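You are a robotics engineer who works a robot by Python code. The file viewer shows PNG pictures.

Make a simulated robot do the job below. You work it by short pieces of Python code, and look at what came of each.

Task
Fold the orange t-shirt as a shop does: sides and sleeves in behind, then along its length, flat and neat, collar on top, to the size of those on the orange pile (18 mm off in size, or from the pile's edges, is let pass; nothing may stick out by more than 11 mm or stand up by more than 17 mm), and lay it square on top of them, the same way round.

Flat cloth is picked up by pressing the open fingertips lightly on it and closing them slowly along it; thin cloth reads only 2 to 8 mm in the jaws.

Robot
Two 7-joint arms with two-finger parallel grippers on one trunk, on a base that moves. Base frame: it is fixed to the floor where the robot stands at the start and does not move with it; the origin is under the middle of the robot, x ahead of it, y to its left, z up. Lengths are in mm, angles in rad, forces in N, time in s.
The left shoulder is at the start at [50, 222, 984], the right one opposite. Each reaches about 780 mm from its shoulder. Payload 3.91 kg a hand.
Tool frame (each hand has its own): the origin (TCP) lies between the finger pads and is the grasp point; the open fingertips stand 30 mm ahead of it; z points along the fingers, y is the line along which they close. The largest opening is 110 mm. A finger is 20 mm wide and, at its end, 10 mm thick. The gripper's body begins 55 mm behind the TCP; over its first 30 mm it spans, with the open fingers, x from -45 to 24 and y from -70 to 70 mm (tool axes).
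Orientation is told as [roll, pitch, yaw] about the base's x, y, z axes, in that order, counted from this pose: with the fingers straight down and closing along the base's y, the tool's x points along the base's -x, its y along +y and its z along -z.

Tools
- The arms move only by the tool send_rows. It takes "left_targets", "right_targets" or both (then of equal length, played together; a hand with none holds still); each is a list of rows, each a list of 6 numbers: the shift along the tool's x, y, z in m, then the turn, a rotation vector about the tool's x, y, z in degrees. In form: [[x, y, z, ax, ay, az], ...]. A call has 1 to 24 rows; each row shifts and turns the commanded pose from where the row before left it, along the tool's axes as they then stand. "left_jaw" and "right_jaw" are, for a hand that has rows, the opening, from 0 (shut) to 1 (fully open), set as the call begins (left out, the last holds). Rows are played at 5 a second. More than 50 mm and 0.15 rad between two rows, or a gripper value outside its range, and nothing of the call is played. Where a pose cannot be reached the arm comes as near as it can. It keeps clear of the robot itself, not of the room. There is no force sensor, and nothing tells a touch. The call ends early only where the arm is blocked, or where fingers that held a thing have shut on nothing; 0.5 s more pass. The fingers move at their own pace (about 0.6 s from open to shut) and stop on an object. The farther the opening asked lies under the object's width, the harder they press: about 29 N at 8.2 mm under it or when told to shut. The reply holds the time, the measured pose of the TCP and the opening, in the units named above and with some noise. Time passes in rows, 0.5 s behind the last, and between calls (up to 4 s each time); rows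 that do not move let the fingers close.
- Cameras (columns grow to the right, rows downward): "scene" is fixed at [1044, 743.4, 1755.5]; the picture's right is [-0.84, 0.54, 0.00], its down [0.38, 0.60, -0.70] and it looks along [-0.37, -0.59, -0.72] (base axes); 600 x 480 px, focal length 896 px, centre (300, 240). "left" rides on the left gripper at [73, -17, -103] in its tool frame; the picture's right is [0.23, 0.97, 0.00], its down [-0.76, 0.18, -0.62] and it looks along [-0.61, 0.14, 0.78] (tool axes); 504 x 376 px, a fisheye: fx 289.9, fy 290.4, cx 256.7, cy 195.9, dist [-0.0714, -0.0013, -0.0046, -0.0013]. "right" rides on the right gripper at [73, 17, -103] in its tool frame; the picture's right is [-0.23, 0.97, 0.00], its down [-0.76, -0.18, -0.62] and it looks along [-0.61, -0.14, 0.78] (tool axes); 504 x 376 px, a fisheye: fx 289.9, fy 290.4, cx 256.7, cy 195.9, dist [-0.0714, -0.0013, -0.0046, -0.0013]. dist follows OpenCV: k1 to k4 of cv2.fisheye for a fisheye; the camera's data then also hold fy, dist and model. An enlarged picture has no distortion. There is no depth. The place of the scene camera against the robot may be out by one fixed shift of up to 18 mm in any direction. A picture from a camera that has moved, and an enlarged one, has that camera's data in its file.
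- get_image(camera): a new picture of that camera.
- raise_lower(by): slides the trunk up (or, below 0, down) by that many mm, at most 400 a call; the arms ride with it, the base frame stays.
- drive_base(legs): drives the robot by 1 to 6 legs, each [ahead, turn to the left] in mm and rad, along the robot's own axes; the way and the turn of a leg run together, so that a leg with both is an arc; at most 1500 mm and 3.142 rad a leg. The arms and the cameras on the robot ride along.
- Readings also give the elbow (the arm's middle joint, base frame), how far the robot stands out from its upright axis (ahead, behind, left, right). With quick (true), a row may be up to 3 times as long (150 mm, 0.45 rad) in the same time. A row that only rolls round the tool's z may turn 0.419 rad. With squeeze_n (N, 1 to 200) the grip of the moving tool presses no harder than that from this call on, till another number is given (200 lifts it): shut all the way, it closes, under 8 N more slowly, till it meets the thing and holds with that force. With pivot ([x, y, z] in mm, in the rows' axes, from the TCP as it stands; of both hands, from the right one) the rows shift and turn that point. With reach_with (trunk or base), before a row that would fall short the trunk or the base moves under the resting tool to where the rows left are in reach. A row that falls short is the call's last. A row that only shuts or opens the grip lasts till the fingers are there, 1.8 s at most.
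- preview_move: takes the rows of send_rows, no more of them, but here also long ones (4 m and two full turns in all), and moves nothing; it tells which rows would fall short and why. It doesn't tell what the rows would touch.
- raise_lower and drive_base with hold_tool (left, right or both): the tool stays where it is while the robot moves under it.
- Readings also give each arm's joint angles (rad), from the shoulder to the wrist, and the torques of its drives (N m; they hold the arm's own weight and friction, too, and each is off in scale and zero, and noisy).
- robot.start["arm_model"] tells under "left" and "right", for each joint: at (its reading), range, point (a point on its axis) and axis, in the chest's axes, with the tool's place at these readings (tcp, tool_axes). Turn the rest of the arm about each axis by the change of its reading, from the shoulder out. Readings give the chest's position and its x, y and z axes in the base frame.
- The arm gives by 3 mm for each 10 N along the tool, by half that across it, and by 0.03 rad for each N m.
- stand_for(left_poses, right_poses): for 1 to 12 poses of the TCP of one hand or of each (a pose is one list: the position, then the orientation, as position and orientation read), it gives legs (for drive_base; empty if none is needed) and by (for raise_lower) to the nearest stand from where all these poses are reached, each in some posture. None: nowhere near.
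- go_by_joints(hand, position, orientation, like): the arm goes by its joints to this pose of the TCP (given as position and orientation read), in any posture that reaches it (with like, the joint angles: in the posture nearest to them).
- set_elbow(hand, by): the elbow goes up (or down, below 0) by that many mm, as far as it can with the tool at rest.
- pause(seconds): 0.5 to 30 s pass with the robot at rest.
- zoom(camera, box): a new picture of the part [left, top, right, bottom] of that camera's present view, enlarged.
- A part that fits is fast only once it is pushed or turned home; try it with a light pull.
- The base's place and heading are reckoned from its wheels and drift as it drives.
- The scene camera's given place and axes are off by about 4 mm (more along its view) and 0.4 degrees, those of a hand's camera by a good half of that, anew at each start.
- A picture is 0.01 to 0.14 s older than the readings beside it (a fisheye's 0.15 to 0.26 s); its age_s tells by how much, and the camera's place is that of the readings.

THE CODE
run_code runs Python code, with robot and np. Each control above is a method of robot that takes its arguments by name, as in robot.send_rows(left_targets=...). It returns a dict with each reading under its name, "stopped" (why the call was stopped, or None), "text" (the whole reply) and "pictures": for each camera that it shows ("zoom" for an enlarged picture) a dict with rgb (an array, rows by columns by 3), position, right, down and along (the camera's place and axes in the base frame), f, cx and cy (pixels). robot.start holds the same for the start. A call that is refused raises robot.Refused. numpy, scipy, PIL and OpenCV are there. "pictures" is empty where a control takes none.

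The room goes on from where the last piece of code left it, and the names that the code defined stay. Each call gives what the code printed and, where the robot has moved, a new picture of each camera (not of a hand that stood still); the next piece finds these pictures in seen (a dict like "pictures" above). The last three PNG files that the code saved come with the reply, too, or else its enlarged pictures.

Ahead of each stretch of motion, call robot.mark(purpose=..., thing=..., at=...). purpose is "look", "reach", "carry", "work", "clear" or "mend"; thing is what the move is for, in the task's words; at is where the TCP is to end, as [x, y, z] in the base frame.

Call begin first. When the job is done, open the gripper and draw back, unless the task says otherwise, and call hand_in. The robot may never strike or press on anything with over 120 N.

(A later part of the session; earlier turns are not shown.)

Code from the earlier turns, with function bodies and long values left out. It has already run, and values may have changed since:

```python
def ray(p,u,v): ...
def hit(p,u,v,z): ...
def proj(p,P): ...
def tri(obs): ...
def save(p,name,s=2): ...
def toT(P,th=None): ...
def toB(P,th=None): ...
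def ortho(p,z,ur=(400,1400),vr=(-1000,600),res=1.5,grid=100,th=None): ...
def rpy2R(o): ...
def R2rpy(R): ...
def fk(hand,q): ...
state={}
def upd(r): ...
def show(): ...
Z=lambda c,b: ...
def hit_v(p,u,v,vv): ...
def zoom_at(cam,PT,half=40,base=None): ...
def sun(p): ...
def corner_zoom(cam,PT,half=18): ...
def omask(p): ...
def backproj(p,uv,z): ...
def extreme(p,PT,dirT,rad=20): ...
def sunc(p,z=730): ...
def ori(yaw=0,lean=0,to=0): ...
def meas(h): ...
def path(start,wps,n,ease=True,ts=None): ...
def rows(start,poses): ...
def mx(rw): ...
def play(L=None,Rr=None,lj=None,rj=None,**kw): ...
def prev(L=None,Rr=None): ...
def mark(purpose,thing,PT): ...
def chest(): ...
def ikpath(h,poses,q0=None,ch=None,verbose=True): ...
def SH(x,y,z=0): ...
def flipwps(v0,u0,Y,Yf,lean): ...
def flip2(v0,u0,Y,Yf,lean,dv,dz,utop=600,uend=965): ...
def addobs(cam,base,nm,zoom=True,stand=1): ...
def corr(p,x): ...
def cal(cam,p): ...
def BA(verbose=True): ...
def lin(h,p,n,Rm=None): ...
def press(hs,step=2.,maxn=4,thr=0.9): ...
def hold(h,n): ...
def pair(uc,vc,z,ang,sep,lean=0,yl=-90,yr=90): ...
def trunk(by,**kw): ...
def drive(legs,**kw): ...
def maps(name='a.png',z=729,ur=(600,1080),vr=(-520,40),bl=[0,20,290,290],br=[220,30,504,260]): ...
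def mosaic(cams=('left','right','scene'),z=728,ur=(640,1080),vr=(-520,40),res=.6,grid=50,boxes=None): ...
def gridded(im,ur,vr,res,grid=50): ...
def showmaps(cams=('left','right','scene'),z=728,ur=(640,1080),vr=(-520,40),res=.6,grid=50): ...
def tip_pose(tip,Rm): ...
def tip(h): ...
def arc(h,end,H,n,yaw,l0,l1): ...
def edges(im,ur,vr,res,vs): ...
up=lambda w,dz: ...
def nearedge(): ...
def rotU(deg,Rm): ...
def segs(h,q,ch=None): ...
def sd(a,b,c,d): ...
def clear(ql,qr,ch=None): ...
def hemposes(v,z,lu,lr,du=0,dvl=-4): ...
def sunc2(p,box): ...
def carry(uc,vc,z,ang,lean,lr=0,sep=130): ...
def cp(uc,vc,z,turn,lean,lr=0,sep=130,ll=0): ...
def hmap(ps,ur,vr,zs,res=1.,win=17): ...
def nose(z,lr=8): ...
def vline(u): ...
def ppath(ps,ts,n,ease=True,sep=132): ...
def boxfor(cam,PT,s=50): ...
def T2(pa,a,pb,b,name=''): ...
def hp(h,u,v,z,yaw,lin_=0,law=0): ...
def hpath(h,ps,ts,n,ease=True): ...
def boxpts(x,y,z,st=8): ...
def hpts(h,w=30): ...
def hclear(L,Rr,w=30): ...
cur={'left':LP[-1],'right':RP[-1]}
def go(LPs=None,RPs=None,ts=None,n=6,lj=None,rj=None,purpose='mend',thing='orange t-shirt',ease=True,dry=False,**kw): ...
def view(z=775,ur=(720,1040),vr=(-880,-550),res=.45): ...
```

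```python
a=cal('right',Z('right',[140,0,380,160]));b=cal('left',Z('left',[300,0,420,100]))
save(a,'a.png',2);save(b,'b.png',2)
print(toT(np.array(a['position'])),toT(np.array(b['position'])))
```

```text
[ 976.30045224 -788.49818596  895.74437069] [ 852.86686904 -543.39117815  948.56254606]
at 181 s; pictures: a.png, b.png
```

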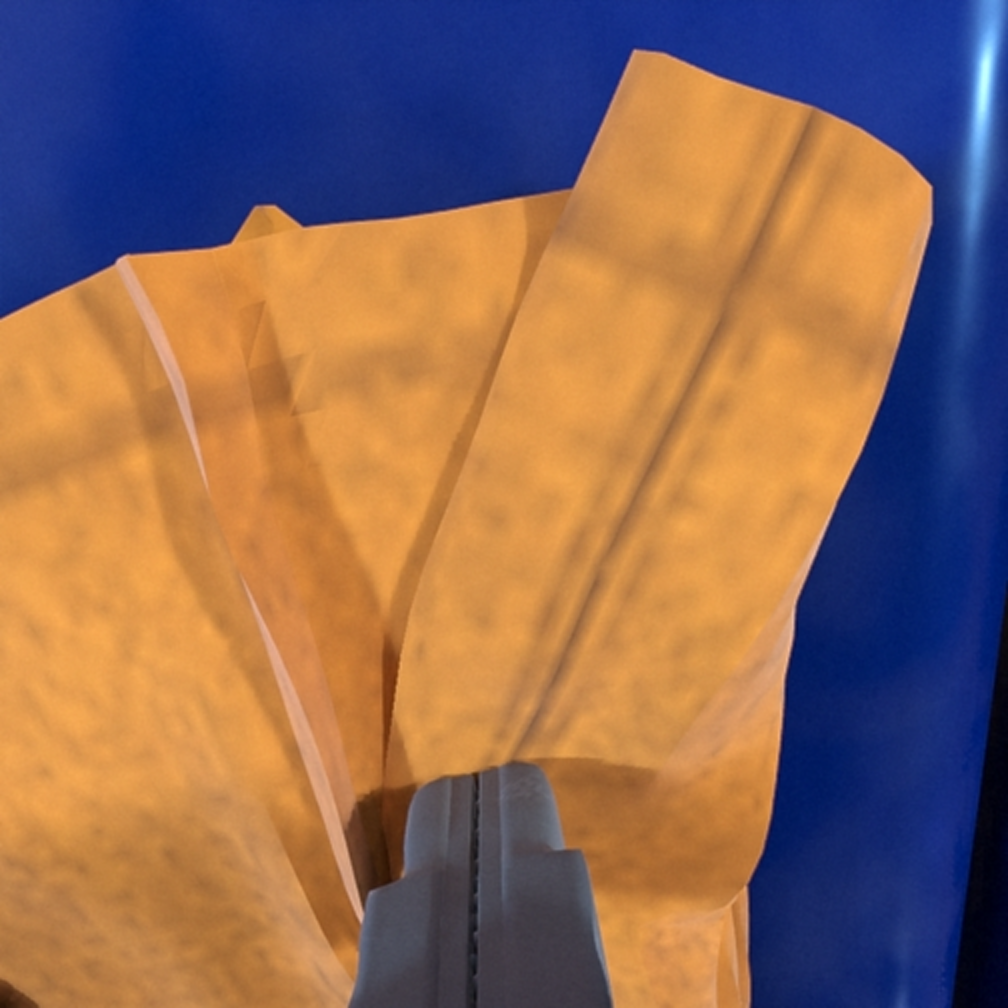

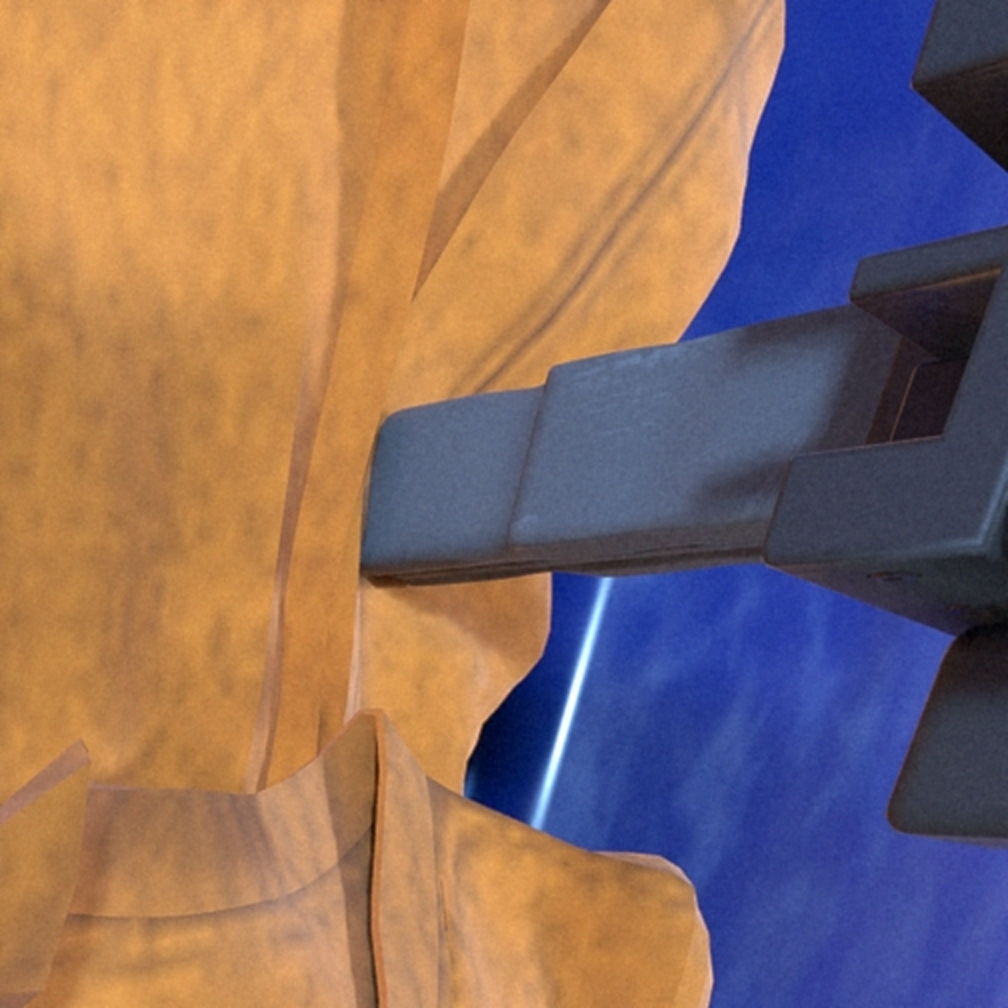

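```python
r=go(None,[[908,-767,788,180,2,0],[935,-800,798,180,2,0],[955,-820,786,180,2,0],[956,-815,771.3,180,2,0],[956,-803,770.8,180,2,0],[958,-772,770.6,180,2,0]],[0,2,4.5,7,9,11,16],16,None,0,'mend','orange t-shirt: stroke the right hem flap inward')
view(772,(720,1020))
```

```text
right max step (np.float64(24.8), np.float64(0.0)) hand clearance 79
every row is in reach
right T [ 958.3 -773.4  800.4] err [ 0.3 -0.3 -0.2] ang 0.17 w 0.0 tq [13.79, -0.18, 7.36, -0.79, -0.06, 0.12, 0.02]
at 184 s; pictures: scene, right, c.png
```

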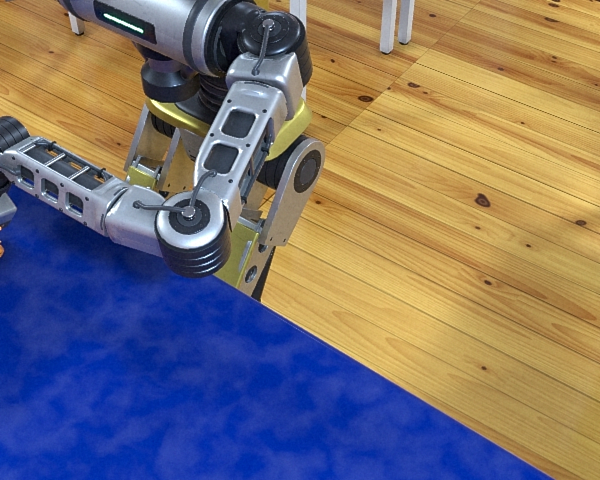

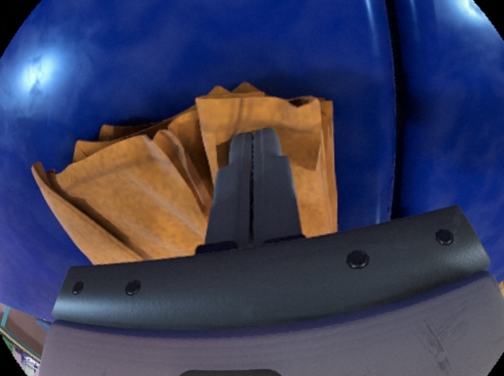

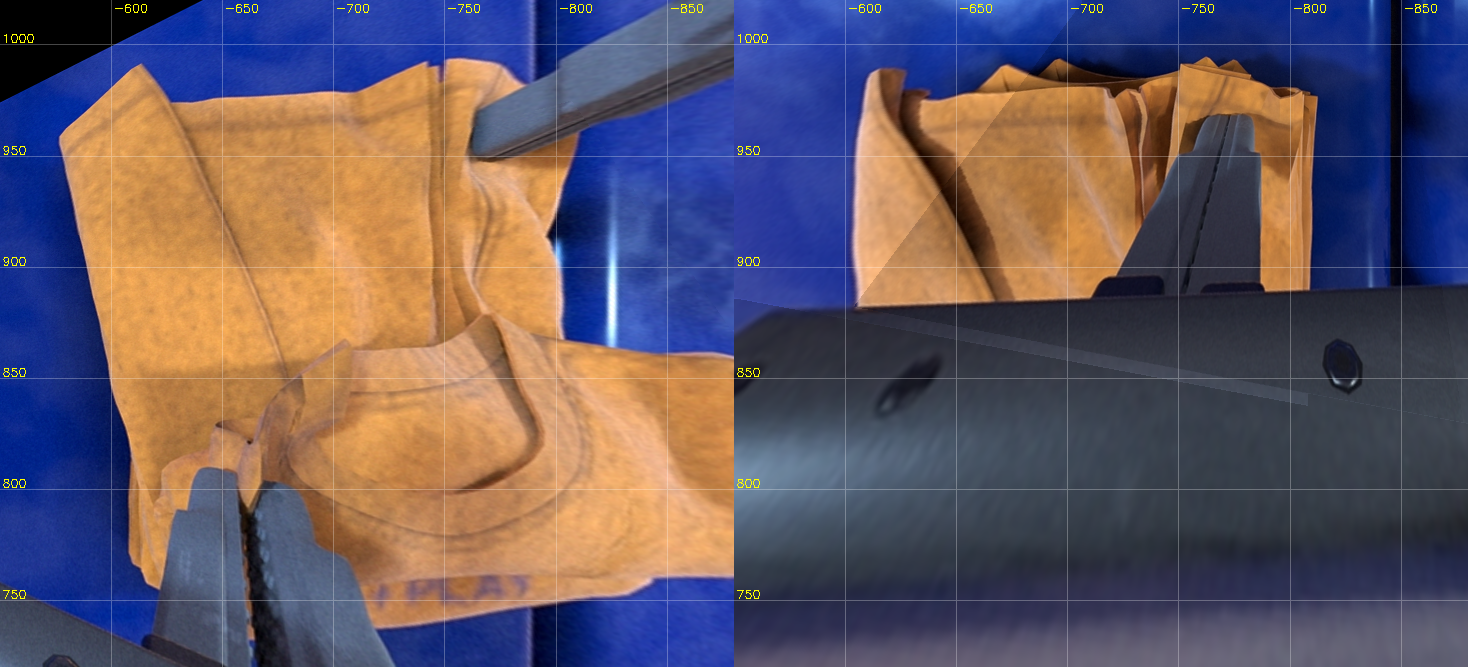

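```python
a=cal('right',Z('right',[120,60,350,240]));b=cal('left',Z('left',[290,0,420,110]))
save(a,'a.png',2);save(b,'b.png',2)
print(toT(np.array(a['position'])),toT(np.array(b['position'])))
V4=dict(a=a,b=b)
```

```text
[1026.98646594 -792.38055682  896.94715939] [ 852.96047608 -543.42559505  948.56261384]
at 184 s; pictures: a.png, b.png
```

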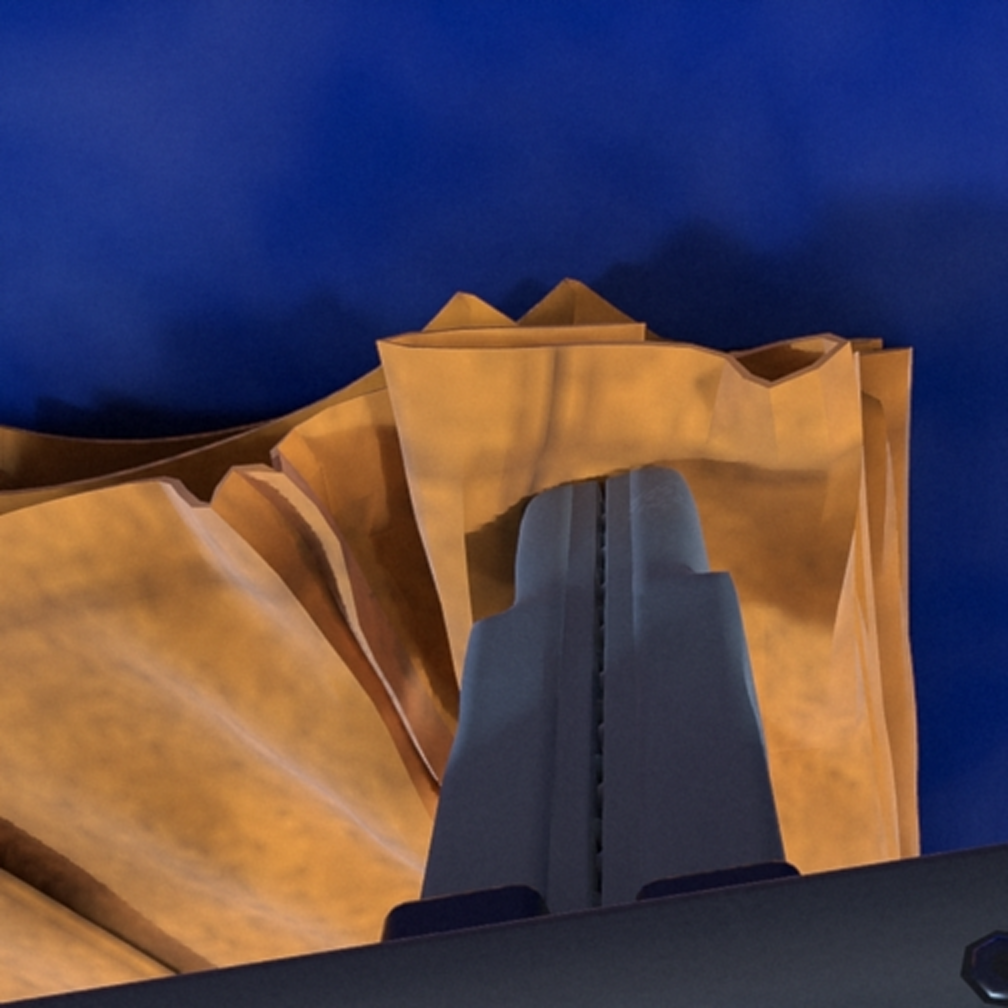

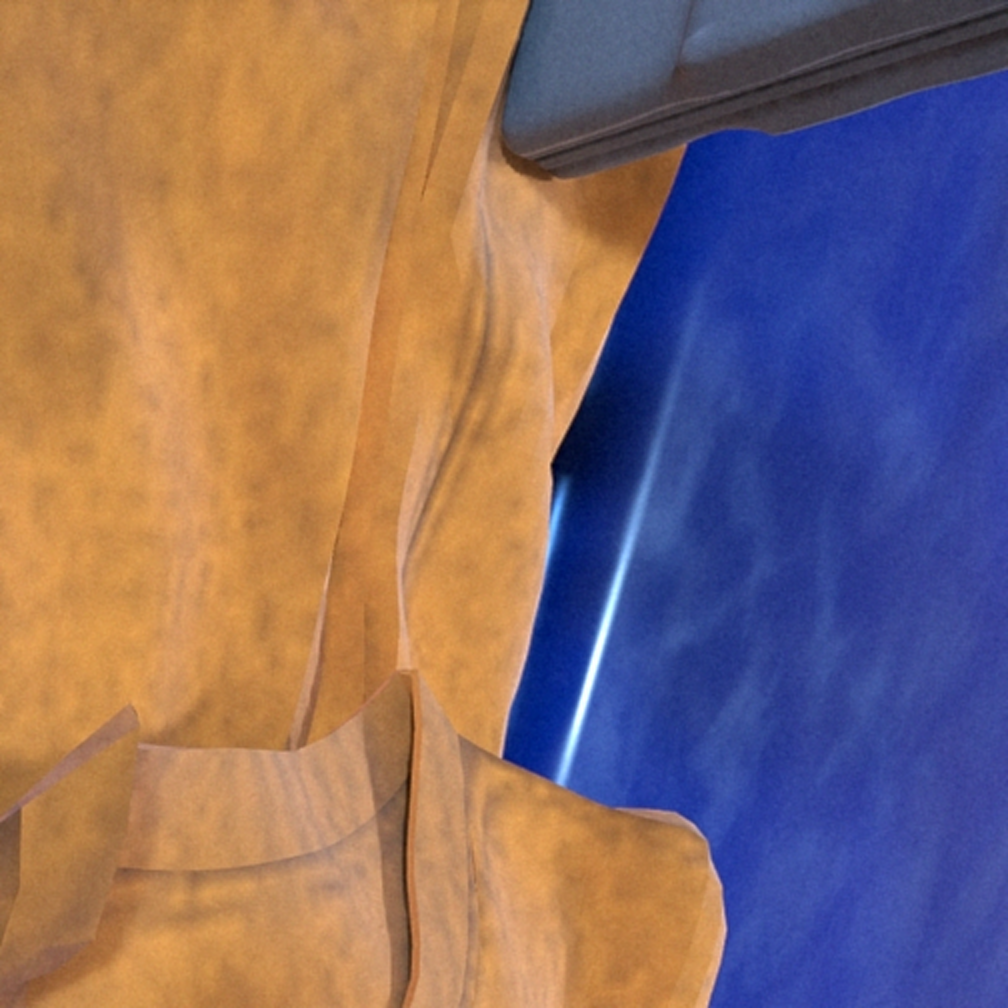

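```python
RPs=[[958,-771,790,180,2,0],[957,-720,803,182,1,0],[955,-640,797,188,0,0],[954,-632,780,190,0,0]]
Rr=hpath('right',[cur['right']]+RPs,[0,2,5,9,12],12)
o=ikpath('right',Rr[3::4]);print(clear(np.array(state['left_joint angles']),o[-1][0]))
r=go(None,RPs,[0,2,5,9,12],12,None,0,dry=True)
```

```text
right [ 958. -755.  828.] e 0.0 [ 1.62  0.58 -1.79  1.17  1.71 -1.4  -2.55] elbow [ 712. -906. 1061.]
right [ 955. -643.  828.] e 0.0 [ 1.61  0.31 -1.78  1.09  1.7  -1.41 -2.49] elbow [ 740. -831. 1061.]
right [ 954. -632.  810.] e 0.0 [ 1.58  0.28 -1.79  1.06  1.69 -1.38 -2.52] elbow [ 742. -821. 1051.]
[444, 216, 149]
right max step (np.float64(33.0), np.float64(0.041)) hand clearance 22
every row is in reach
at 184 s; pictures: scene
```

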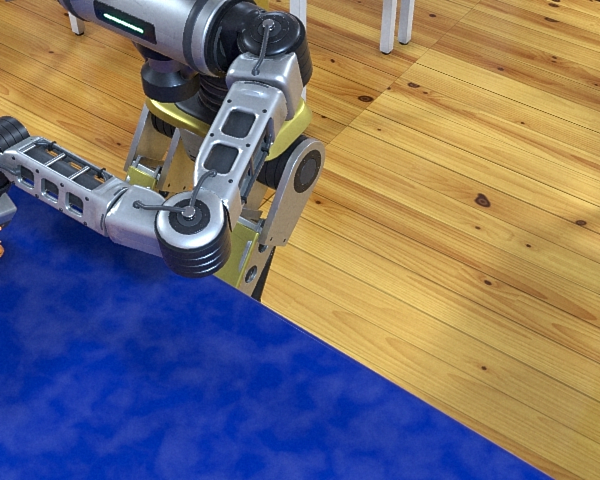

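```python
lp=[[812,-622,826,-181,31,17],[812,-622,826,-181,33,21],[812,-622,826,-181,35,25]]
r=go(lp,[[958,-771,790,180,2,0],[957,-720,803,185,1,0],[954,-634,799,198,0,0]],[0,2,5,9.5],10,0,0,'mend','orange t-shirt: reach for the left hem flap')
r=go(None,[[953,-633,779,200,0,0]],None,3,None,30,'mend','orange t-shirt: reach for the left hem flap')
view(772,(720,1020))
a=cal('right',Z('right',[150,40,370,230]));save(a,'a.png',1.6)
```

```text
left max step (np.float64(0.9), np.float64(0.033)) right max step (np.float64(27.9), np.float64(0.055)) hand clearance 42
every row is in reach
left T [ 802.2 -605.4  849.4] err [ 0.6 -0.6  1.1] ang 0.26 w 4.0 tq [11.71, -0.54, 6.17, 2.45, -0.35, 0.47, 0.02]
right T [ 954.  -633.9  828.5] err [ 0.   0.1 -0.5] ang 0.24 w 0.0 tq [14.08, -0.47, 7.56, -0.9, -0.13, 0.05, 0.01]
right max step (np.float64(8.7), np.float64(0.015)) hand clearance 42
every row is in reach
right T [ 953.4 -632.8  809.5] err [0.4 0.2 0.5] ang 0.28 w 30.0 tq [14.65, 0.62, 7.41, -0.83, -0.01, -0.07, -0.02]
at 189 s; pictures: scene, right, left, c.png, a.png
```

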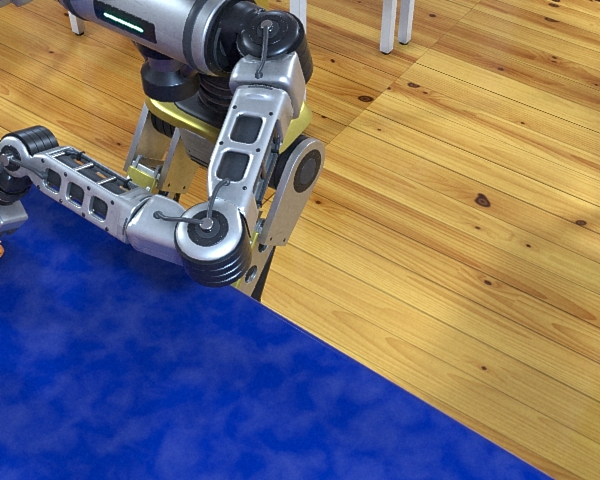

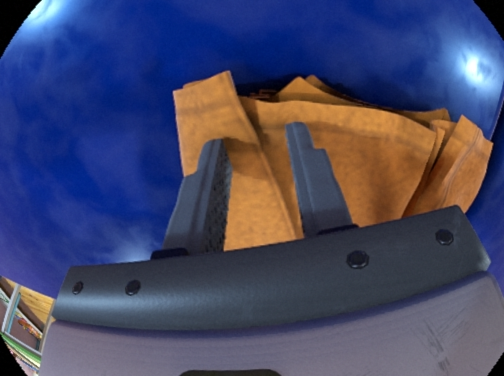

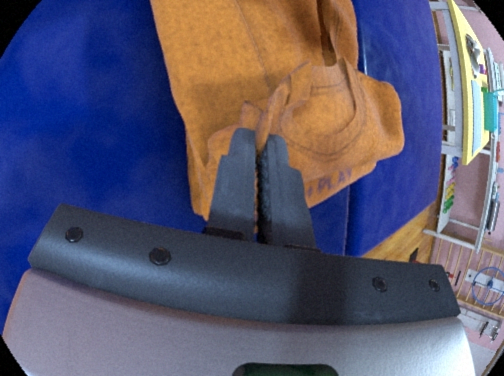

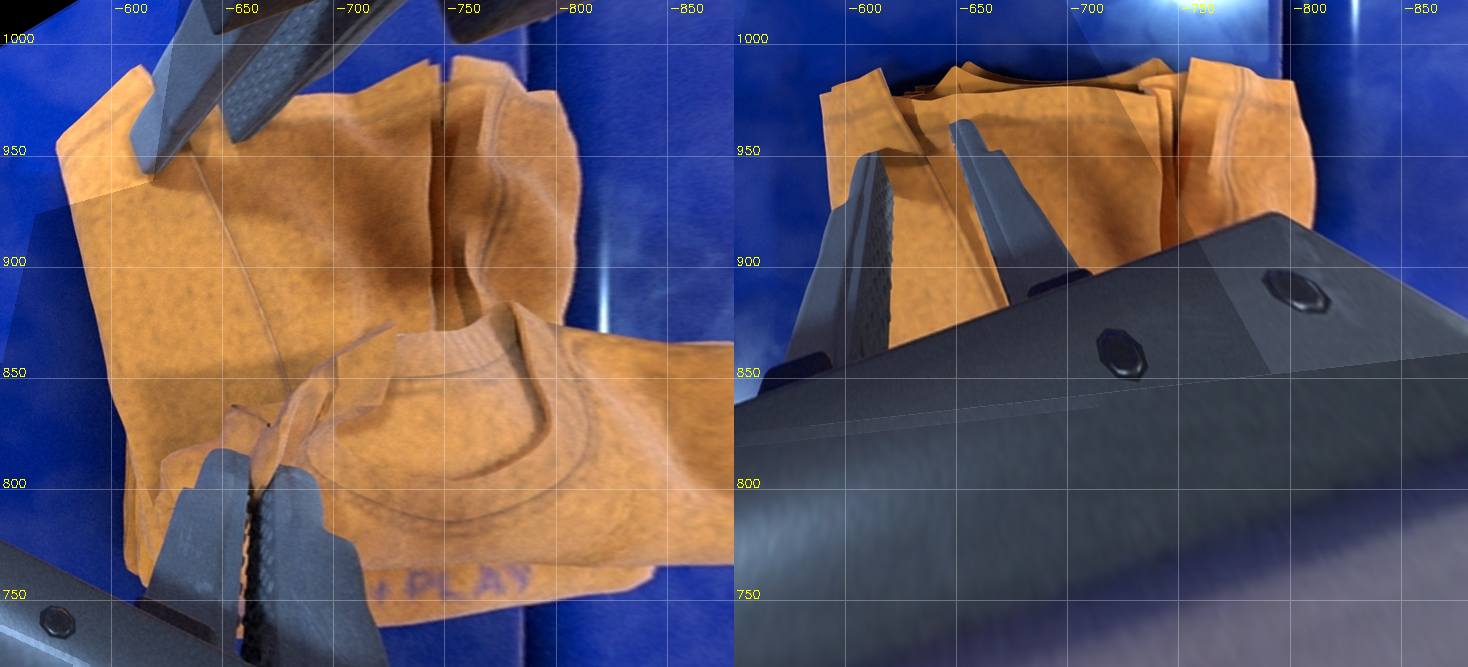

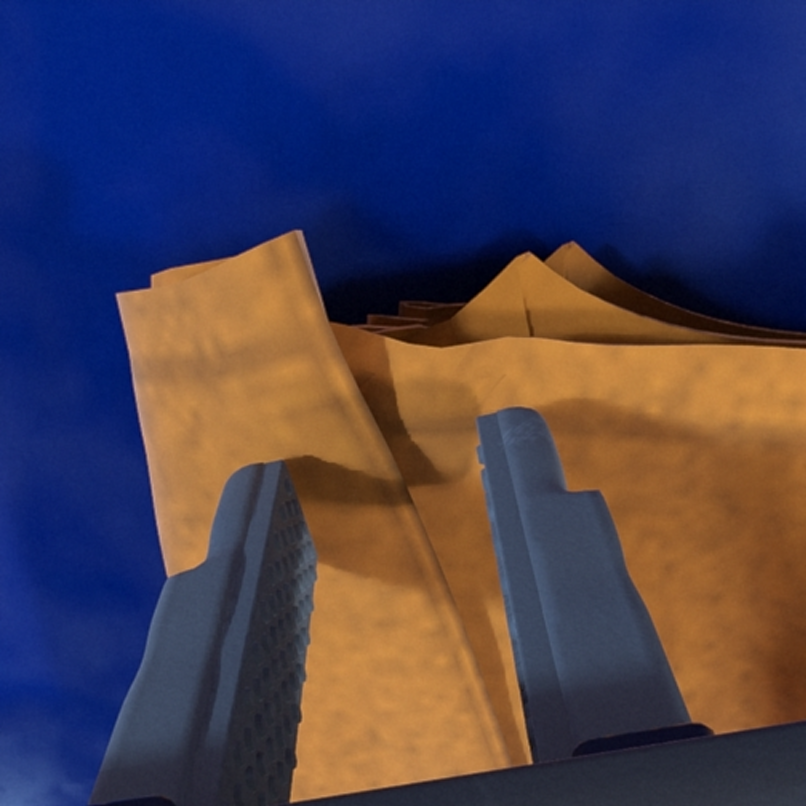

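```python
r=go(None,[[952,-630,769.3,200,0,0]],None,3,None,30,'mend','orange t-shirt: pinch the left hem flap')
r=go(None,[[952,-630,769.3,200,0,0]],None,5,None,0,'mend','orange t-shirt: pinch the left hem flap',squeeze_n=7)
view(772,(720,1020))
a=cal('right',Z('right',[150,30,370,220]));save(a,'a.png',1.6)
```

```text
right max step (np.float64(4.4), np.float64(0.0)) hand clearance 45
every row is in reach
right T [ 952.4 -629.9  800. ] err [0.4 0.1 0.7] ang 0.28 w 30.0 tq [14.07, -0.59, 6.98, -1.12, 0.0, 0.05, 0.02]
right max step (np.float64(0.0), np.float64(0.0)) hand clearance 47
every row is in reach
right T [ 952.2 -629.4  800.2] err [0.2 0.6 0.9] ang 0.17 w 2.6 tq [13.61, 0.36, 6.41, -0.79, -0.16, -0.11, -0.02]
at 192 s; pictures: scene, right, c.png, a.png
```

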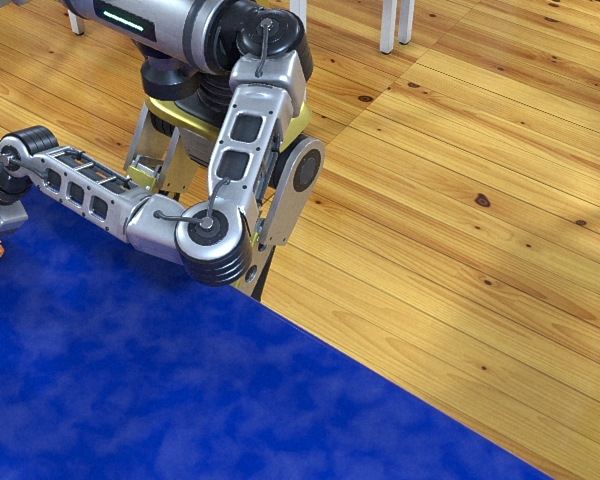

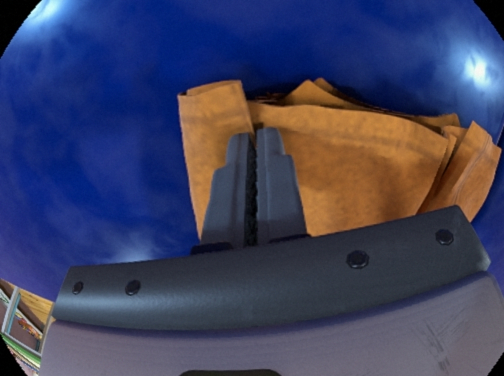

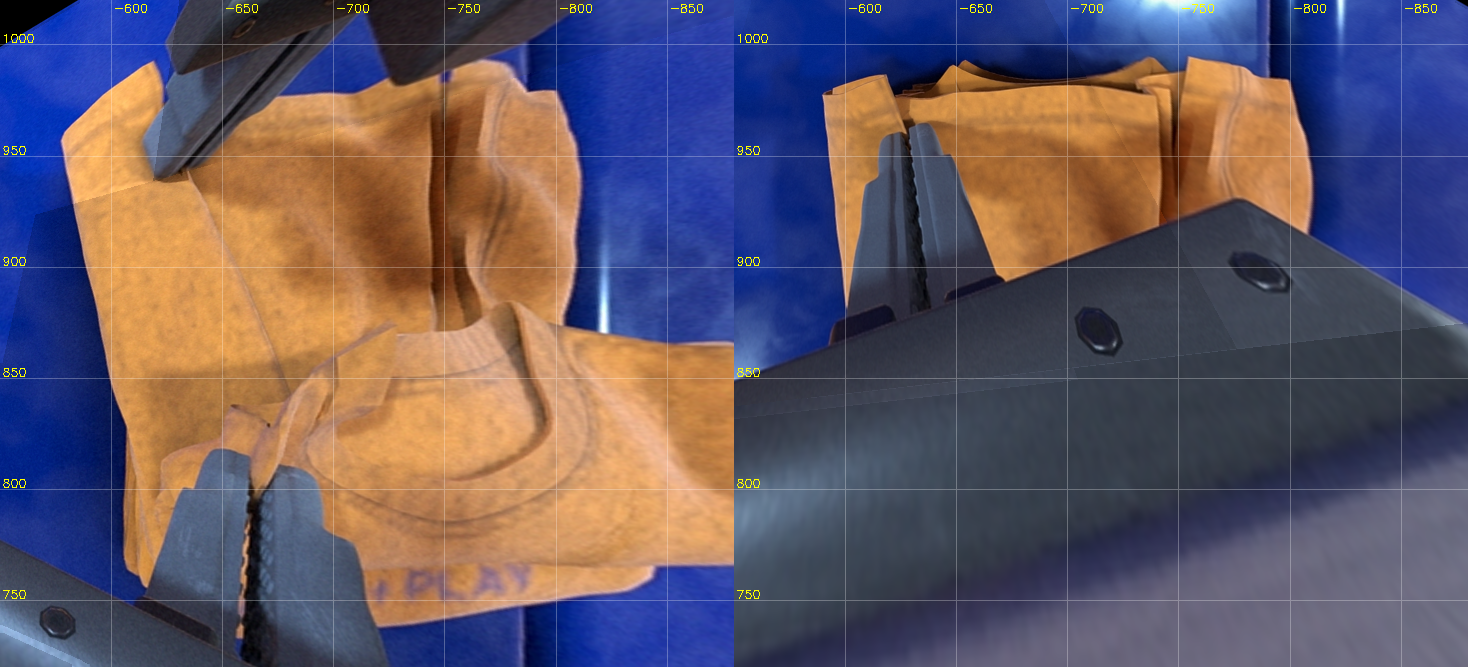

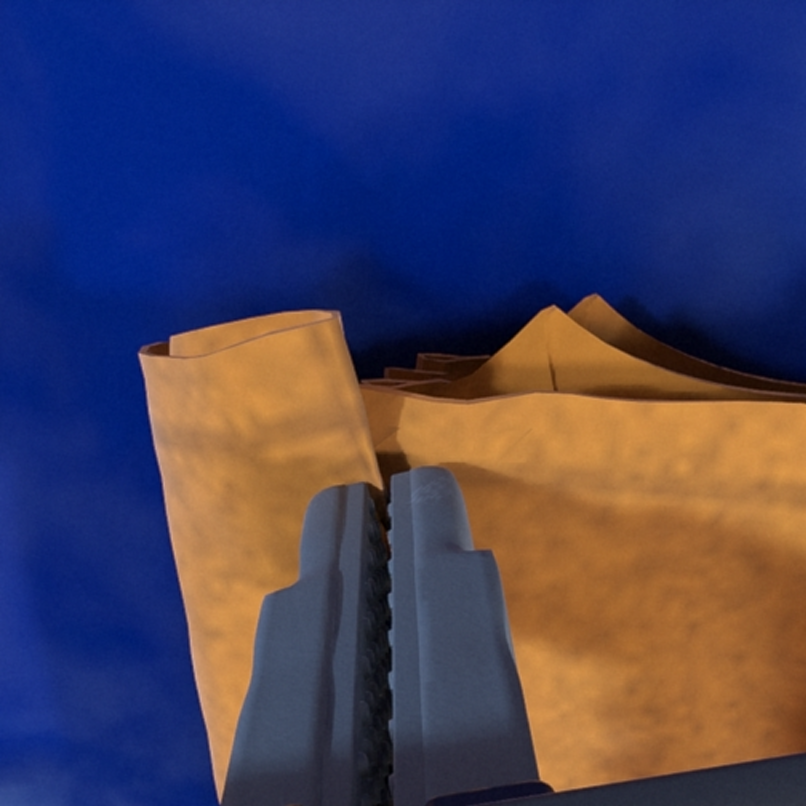

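```python
r=go(None,[[952,-636,776,198,0,0],[949,-665,779,191,0,0],[945,-690,777,184,0,0]],[0,2.5,6,10],10,None,0,'mend','orange t-shirt: fold the left hem flap inward',squeeze_n=14)
view(772,(720,1020))
a=cal('right',Z('right',[90,30,400,240]));save(a,'a.png',1.6)
```

```text
right max step (np.float64(12.9), np.float64(0.052)) hand clearance 46
every row is in reach
right T [ 945.6 -690.5  808. ] err [ 0.6 -0.5  1. ] ang 0.34 w 2.3 tq [13.52, -0.79, 7.85, -1.22, -0.01, -0.1, -0.1]
at 195 s; pictures: scene, right, c.png, a.png
```

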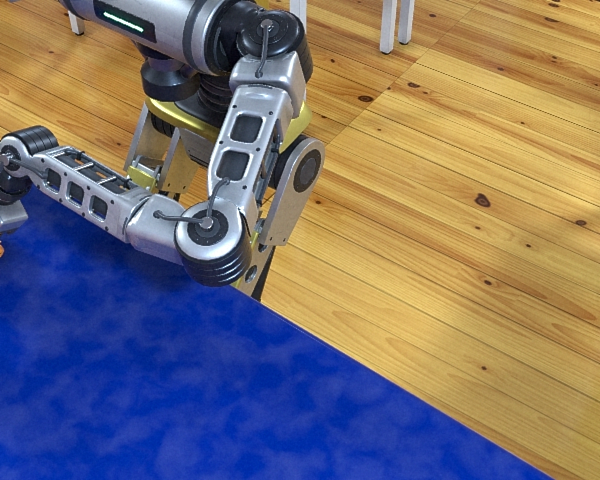

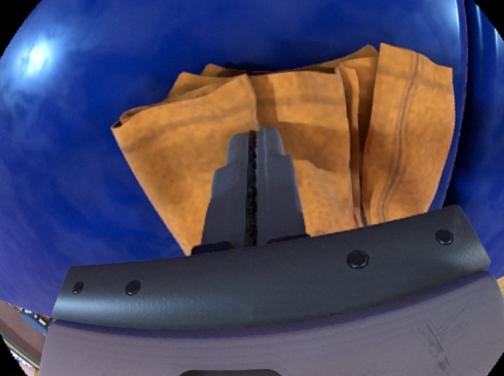

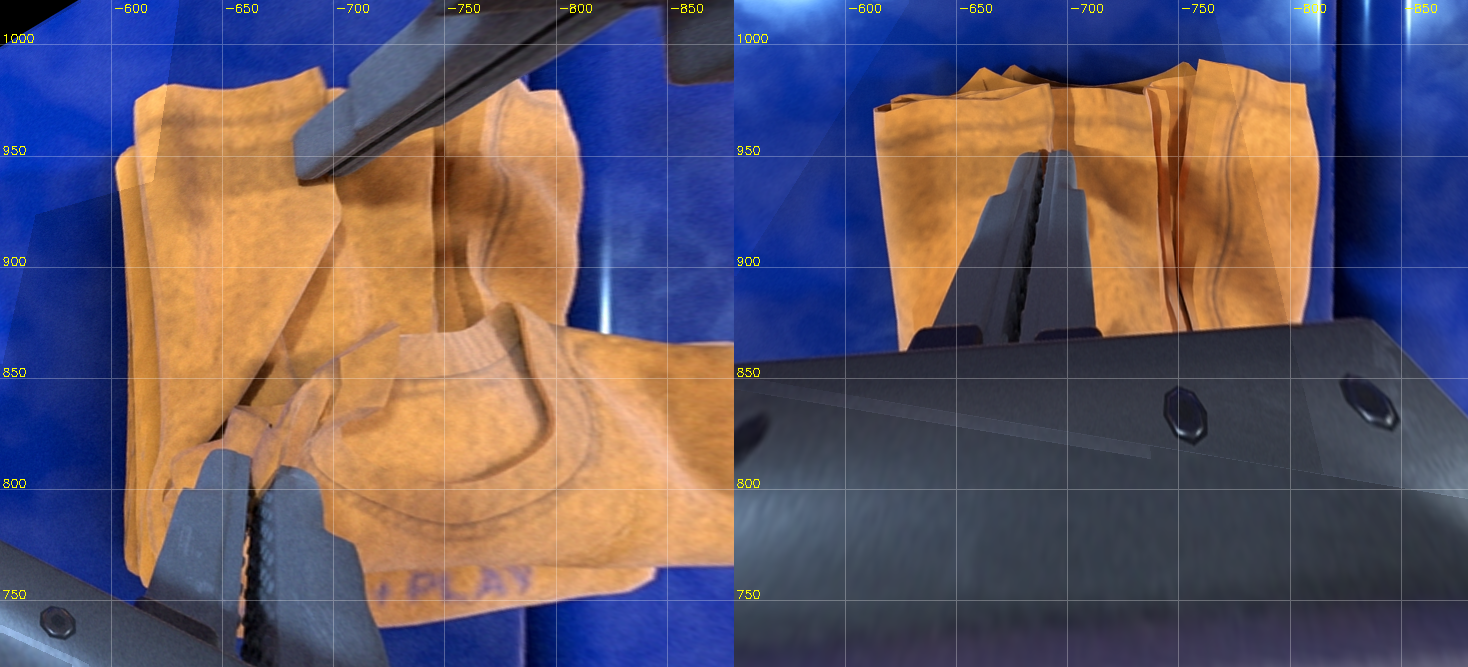

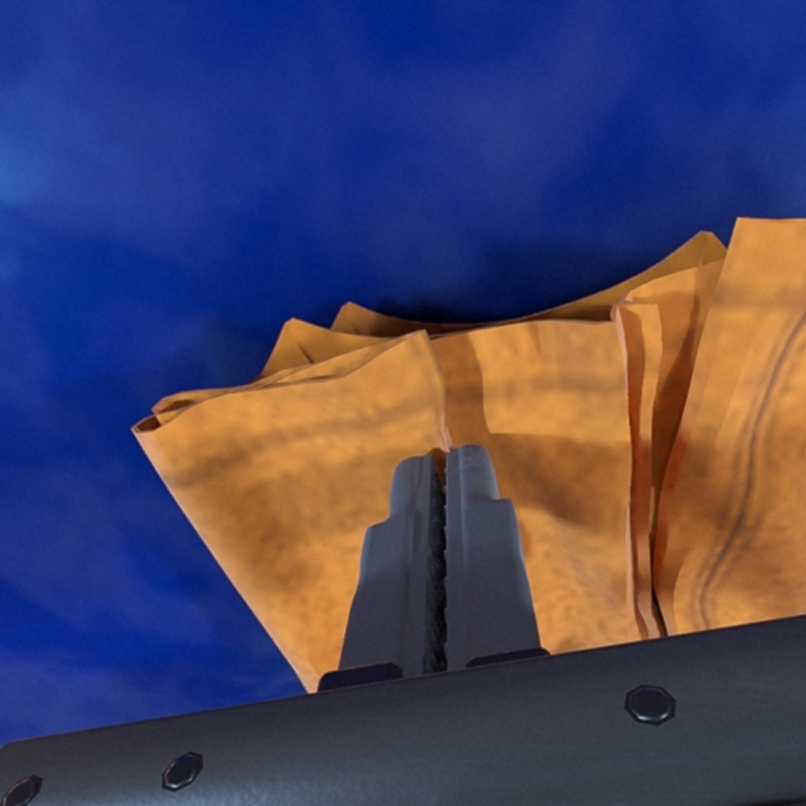

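```python
r=go(None,[[945,-690,773,184,0,0]],None,2,None,0,'mend','orange t-shirt: lay the left hem flap down')
r=go([[812,-622,826,-181,35,25],[812,-622,826,-181,34,24],[812,-622,826,-181,26,17],[812,-622,826,-181,18,12]],
     [[945,-692,774,184,0,0],[943,-697,800,184,1,0],[895,-770,858,182,5,4],[826,-806,856,180,8,6]],[0,2,4.5,9,14],14,0,14,'mend','orange t-shirt: return to the right shoulder')
view(805,(720,1020))
a=cal('right',Z('right',[120,30,380,240]));b=cal('left',Z('left',[300,30,480,210]));save(a,'a.png',2);save(b,'b.png',2)
```

```text
right max step (np.float64(2.0), np.float64(0.0)) hand clearance 79
every row is in reach
right T [ 945.4 -690.5  803.8] err [ 0.4 -0.5  0.8] ang 0.42 w 2.3 tq [13.52, -0.39, 7.39, -0.92, -0.12, 0.07, 0.0]
left max step (np.float64(1.9), np.float64(0.065)) right max step (np.float64(38.3), np.float64(0.037)) hand clearance 73
every row is in reach
left T [ 806.3 -613.5  855.3] err [ 0.2 -0.8  1.4] ang 0.12 w 4.0 tq [12.78, -0.6, 6.78, 1.21, -0.19, 0.27, -0.03]
right T [ 823.7 -810.6  886.4] err [ 0.8 -0.4  0.9] ang 0.36 w 14.2 tq [8.7, -1.81, 8.47, -1.07, 0.09, 0.04, -0.09]
at 203 s; pictures: scene, right, left, c.png, a.png, b.png
```

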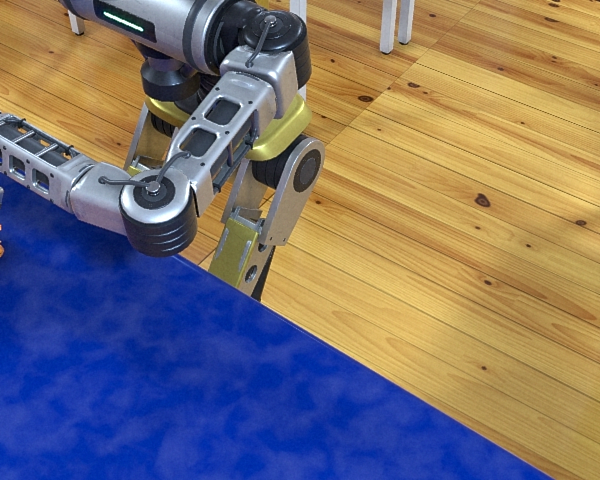

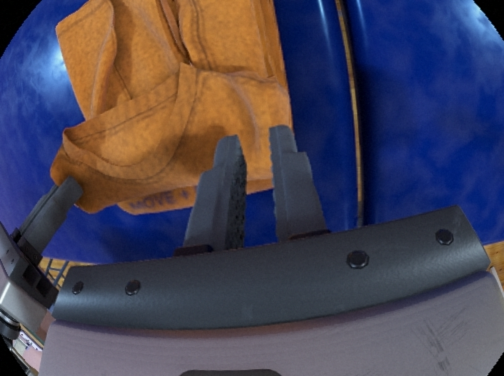

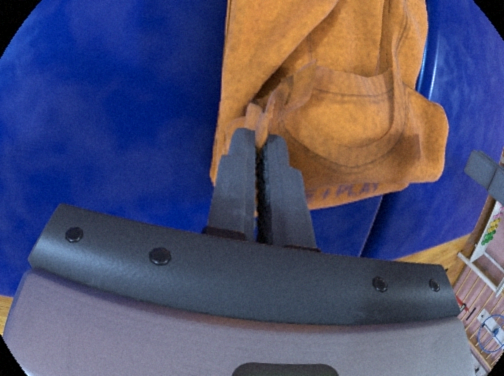

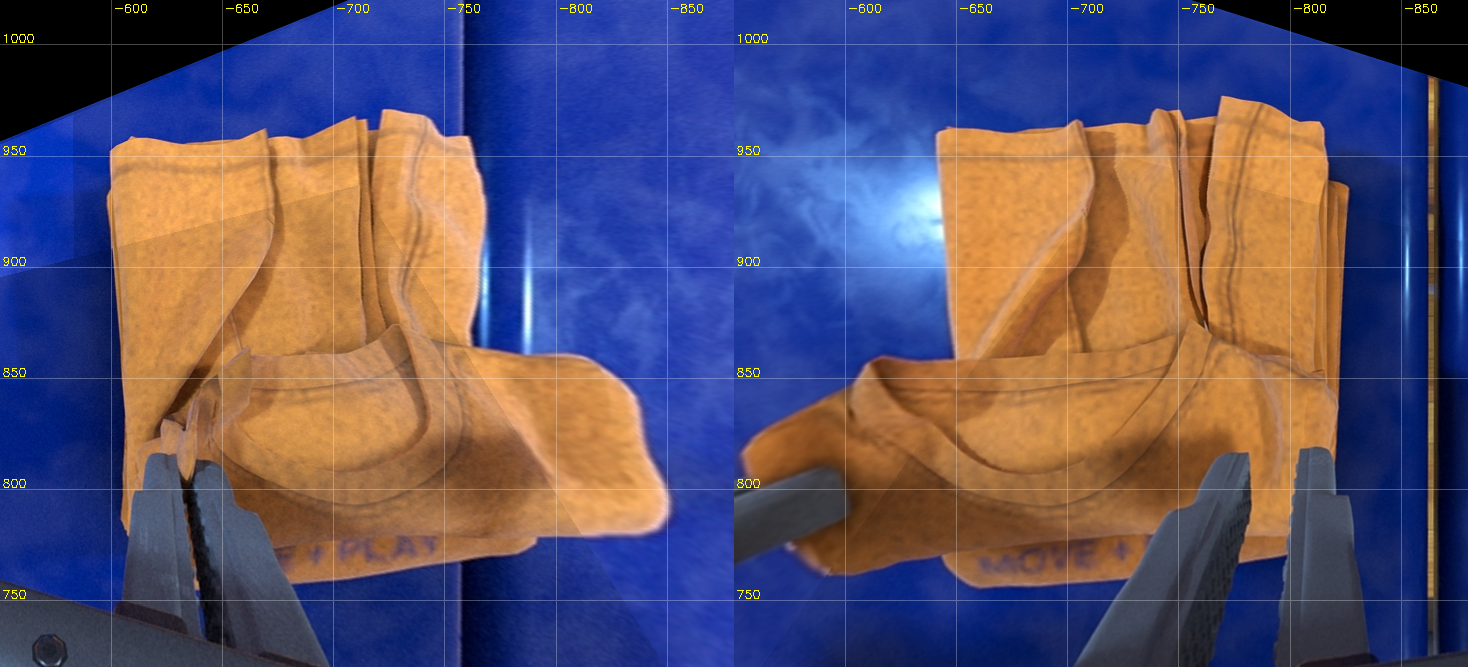

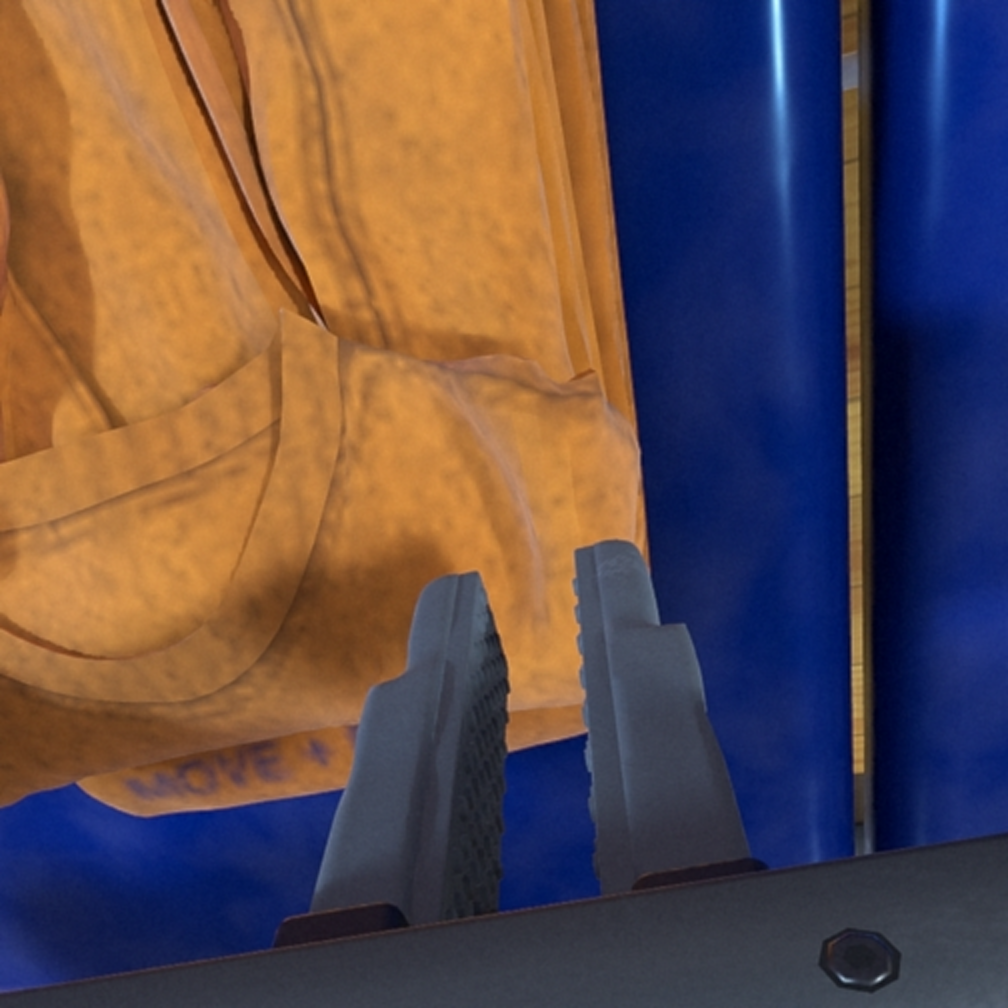

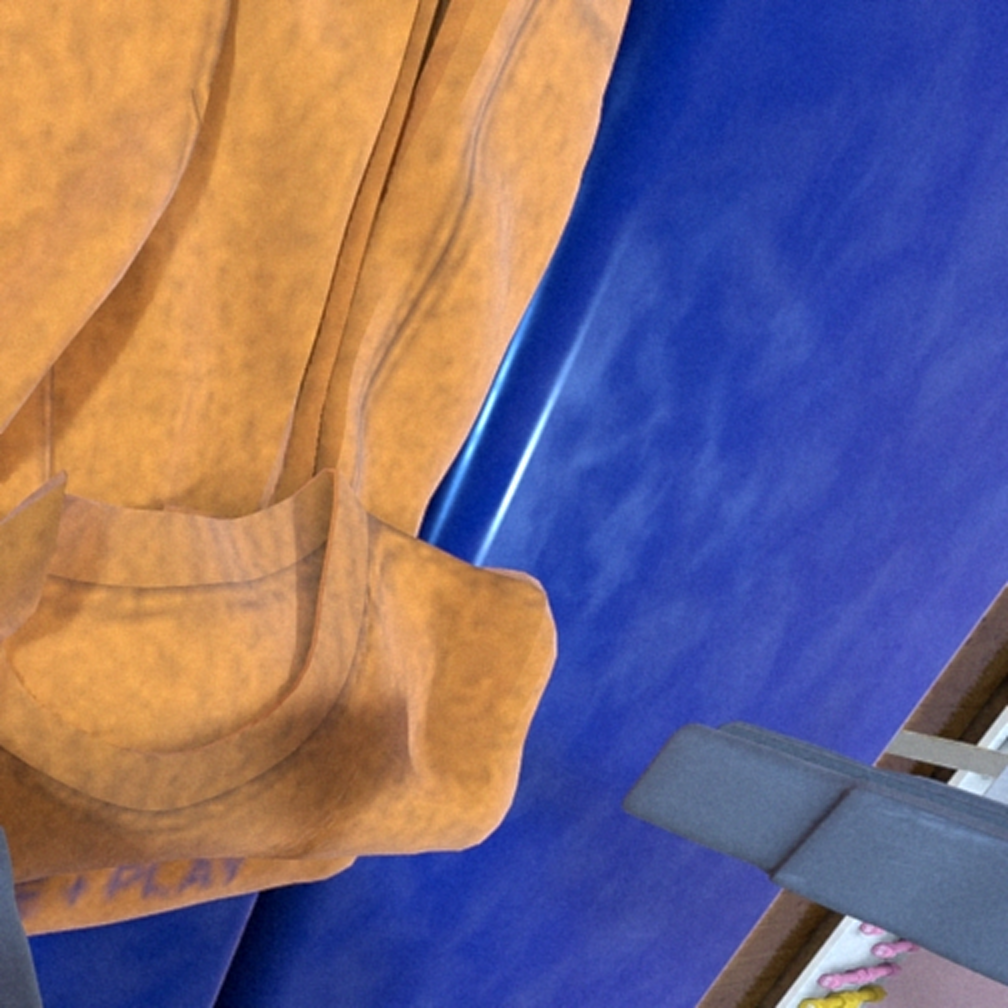

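```python
T2(a,(281,310),b,(332,469),'collar R')
T2(a,(338,337),b,(368,514),'neck R')
T2(a,(607,400),b,(545,588),'shoulder R')
T2(a,(510,357),b,(500,570),'seam')
uu=(780,870);vv=(-840,-740)
hm,cs=hmap([a,b],uu,vv,np.arange(785,835,1.),1.,17)
print('   ',list(range(-750,-835,-8)))
for u in (855,845,835,825,815,805,795):
    i=int(uu[1]-u);print(u,[(int(hm[i,int(vv[1]-v)]) if cs[i,int(vv[1]-v)]>.4 else 0) for v in range(-750,-835,-8)])
V5=dict(l=cal('left',Z('left',[215,0,440,130])),r=cal('right',Z('right',[50,0,290,130])))
uu=(850,1000);vv=(-830,-600)
hm,cs=hmap([V5['l'],V5['r']],uu,vv,np.arange(760,800,1.),1.,17)
print('   ',list(range(-620,-815,-12)))
for u in (975,960,945,930,915,900,885,870):
    i=int(uu[1]-u);print(u,[(int(hm[i,int(vv[1]-v)]) if cs[i,int(vv[1]-v)]>.45 else 0) for v in range(-620,-815,-12)])
save(V5['l'],'a.png',2);save(V5['r'],'b.png',2)
```

```text
collar R [ 875.8 -747.2  787.6] [array([-0.4, -0.8]), array([-0.3,  0.8])]
neck R [ 868.1 -759.8  791.5] [array([0.1, 0.3]), array([ 0.1, -0.2])]
shoulder R [ 853.  -816.7  806.8] [array([ -3.3, -13.3]), array([-2.4,  9.9])]
seam [ 859.6 -798.9  803.8] [array([-0.6, -2. ]), array([-0.5,  1.6])]
    [-750, -758, -766, -774, -782, -790, -798, -806, -814, -822, -830]
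855 [0, 0, 0, 0, 820, 818, 817, 817, 0, 0, 817]
845 [0, 0, 0, 803, 786, 806, 790, 817, 0, 0, 813]
835 [813, 834, 811, 787, 807, 807, 830, 786, 814, 814, 814]
825 [814, 799, 811, 811, 829, 809, 824, 0, 815, 815, 816]
815 [816, 818, 807, 811, 830, 0, 825, 0, 816, 788, 819]
805 [834, 0, 0, 808, 0, 0, 793, 829, 829, 819, 0]
795 [819, 0, 0, 0, 0, 808, 800, 829, 830, 0, 817]
    [-620, -632, -644, -656, -668, -680, -692, -704, -716, -728, -740, -752, -764, -776, -788, -800, -812]
975 [0, 0, 0, 0, 797, 799, 0, 799, 799, 795, 799, 771, 0, 774, 769, 766, 768]
960 [0, 0, 0, 0, 0, 0, 0, 770, 796, 780, 783, 771, 0, 775, 774, 770, 769]
945 [798, 0, 0, 771, 772, 775, 776, 769, 0, 779, 782, 774, 779, 0, 775, 773, 0]
930 [0, 0, 772, 771, 772, 0, 779, 767, 771, 778, 782, 774, 0, 760, 794, 774, 762]
915 [0, 0, 772, 0, 0, 777, 777, 768, 768, 778, 777, 0, 777, 781, 0, 774, 762]
900 [772, 0, 0, 0, 796, 777, 769, 770, 769, 777, 777, 771, 776, 0, 0, 773, 783]
885 [772, 775, 0, 786, 781, 0, 767, 770, 769, 778, 0, 781, 769, 776, 0, 0, 783]
870 [771, 0, 787, 786, 771, 768, 767, 769, 769, 786, 0, 0, 0, 0, 0, 0, 760]
at 203 s; pictures: a.png, b.png
```

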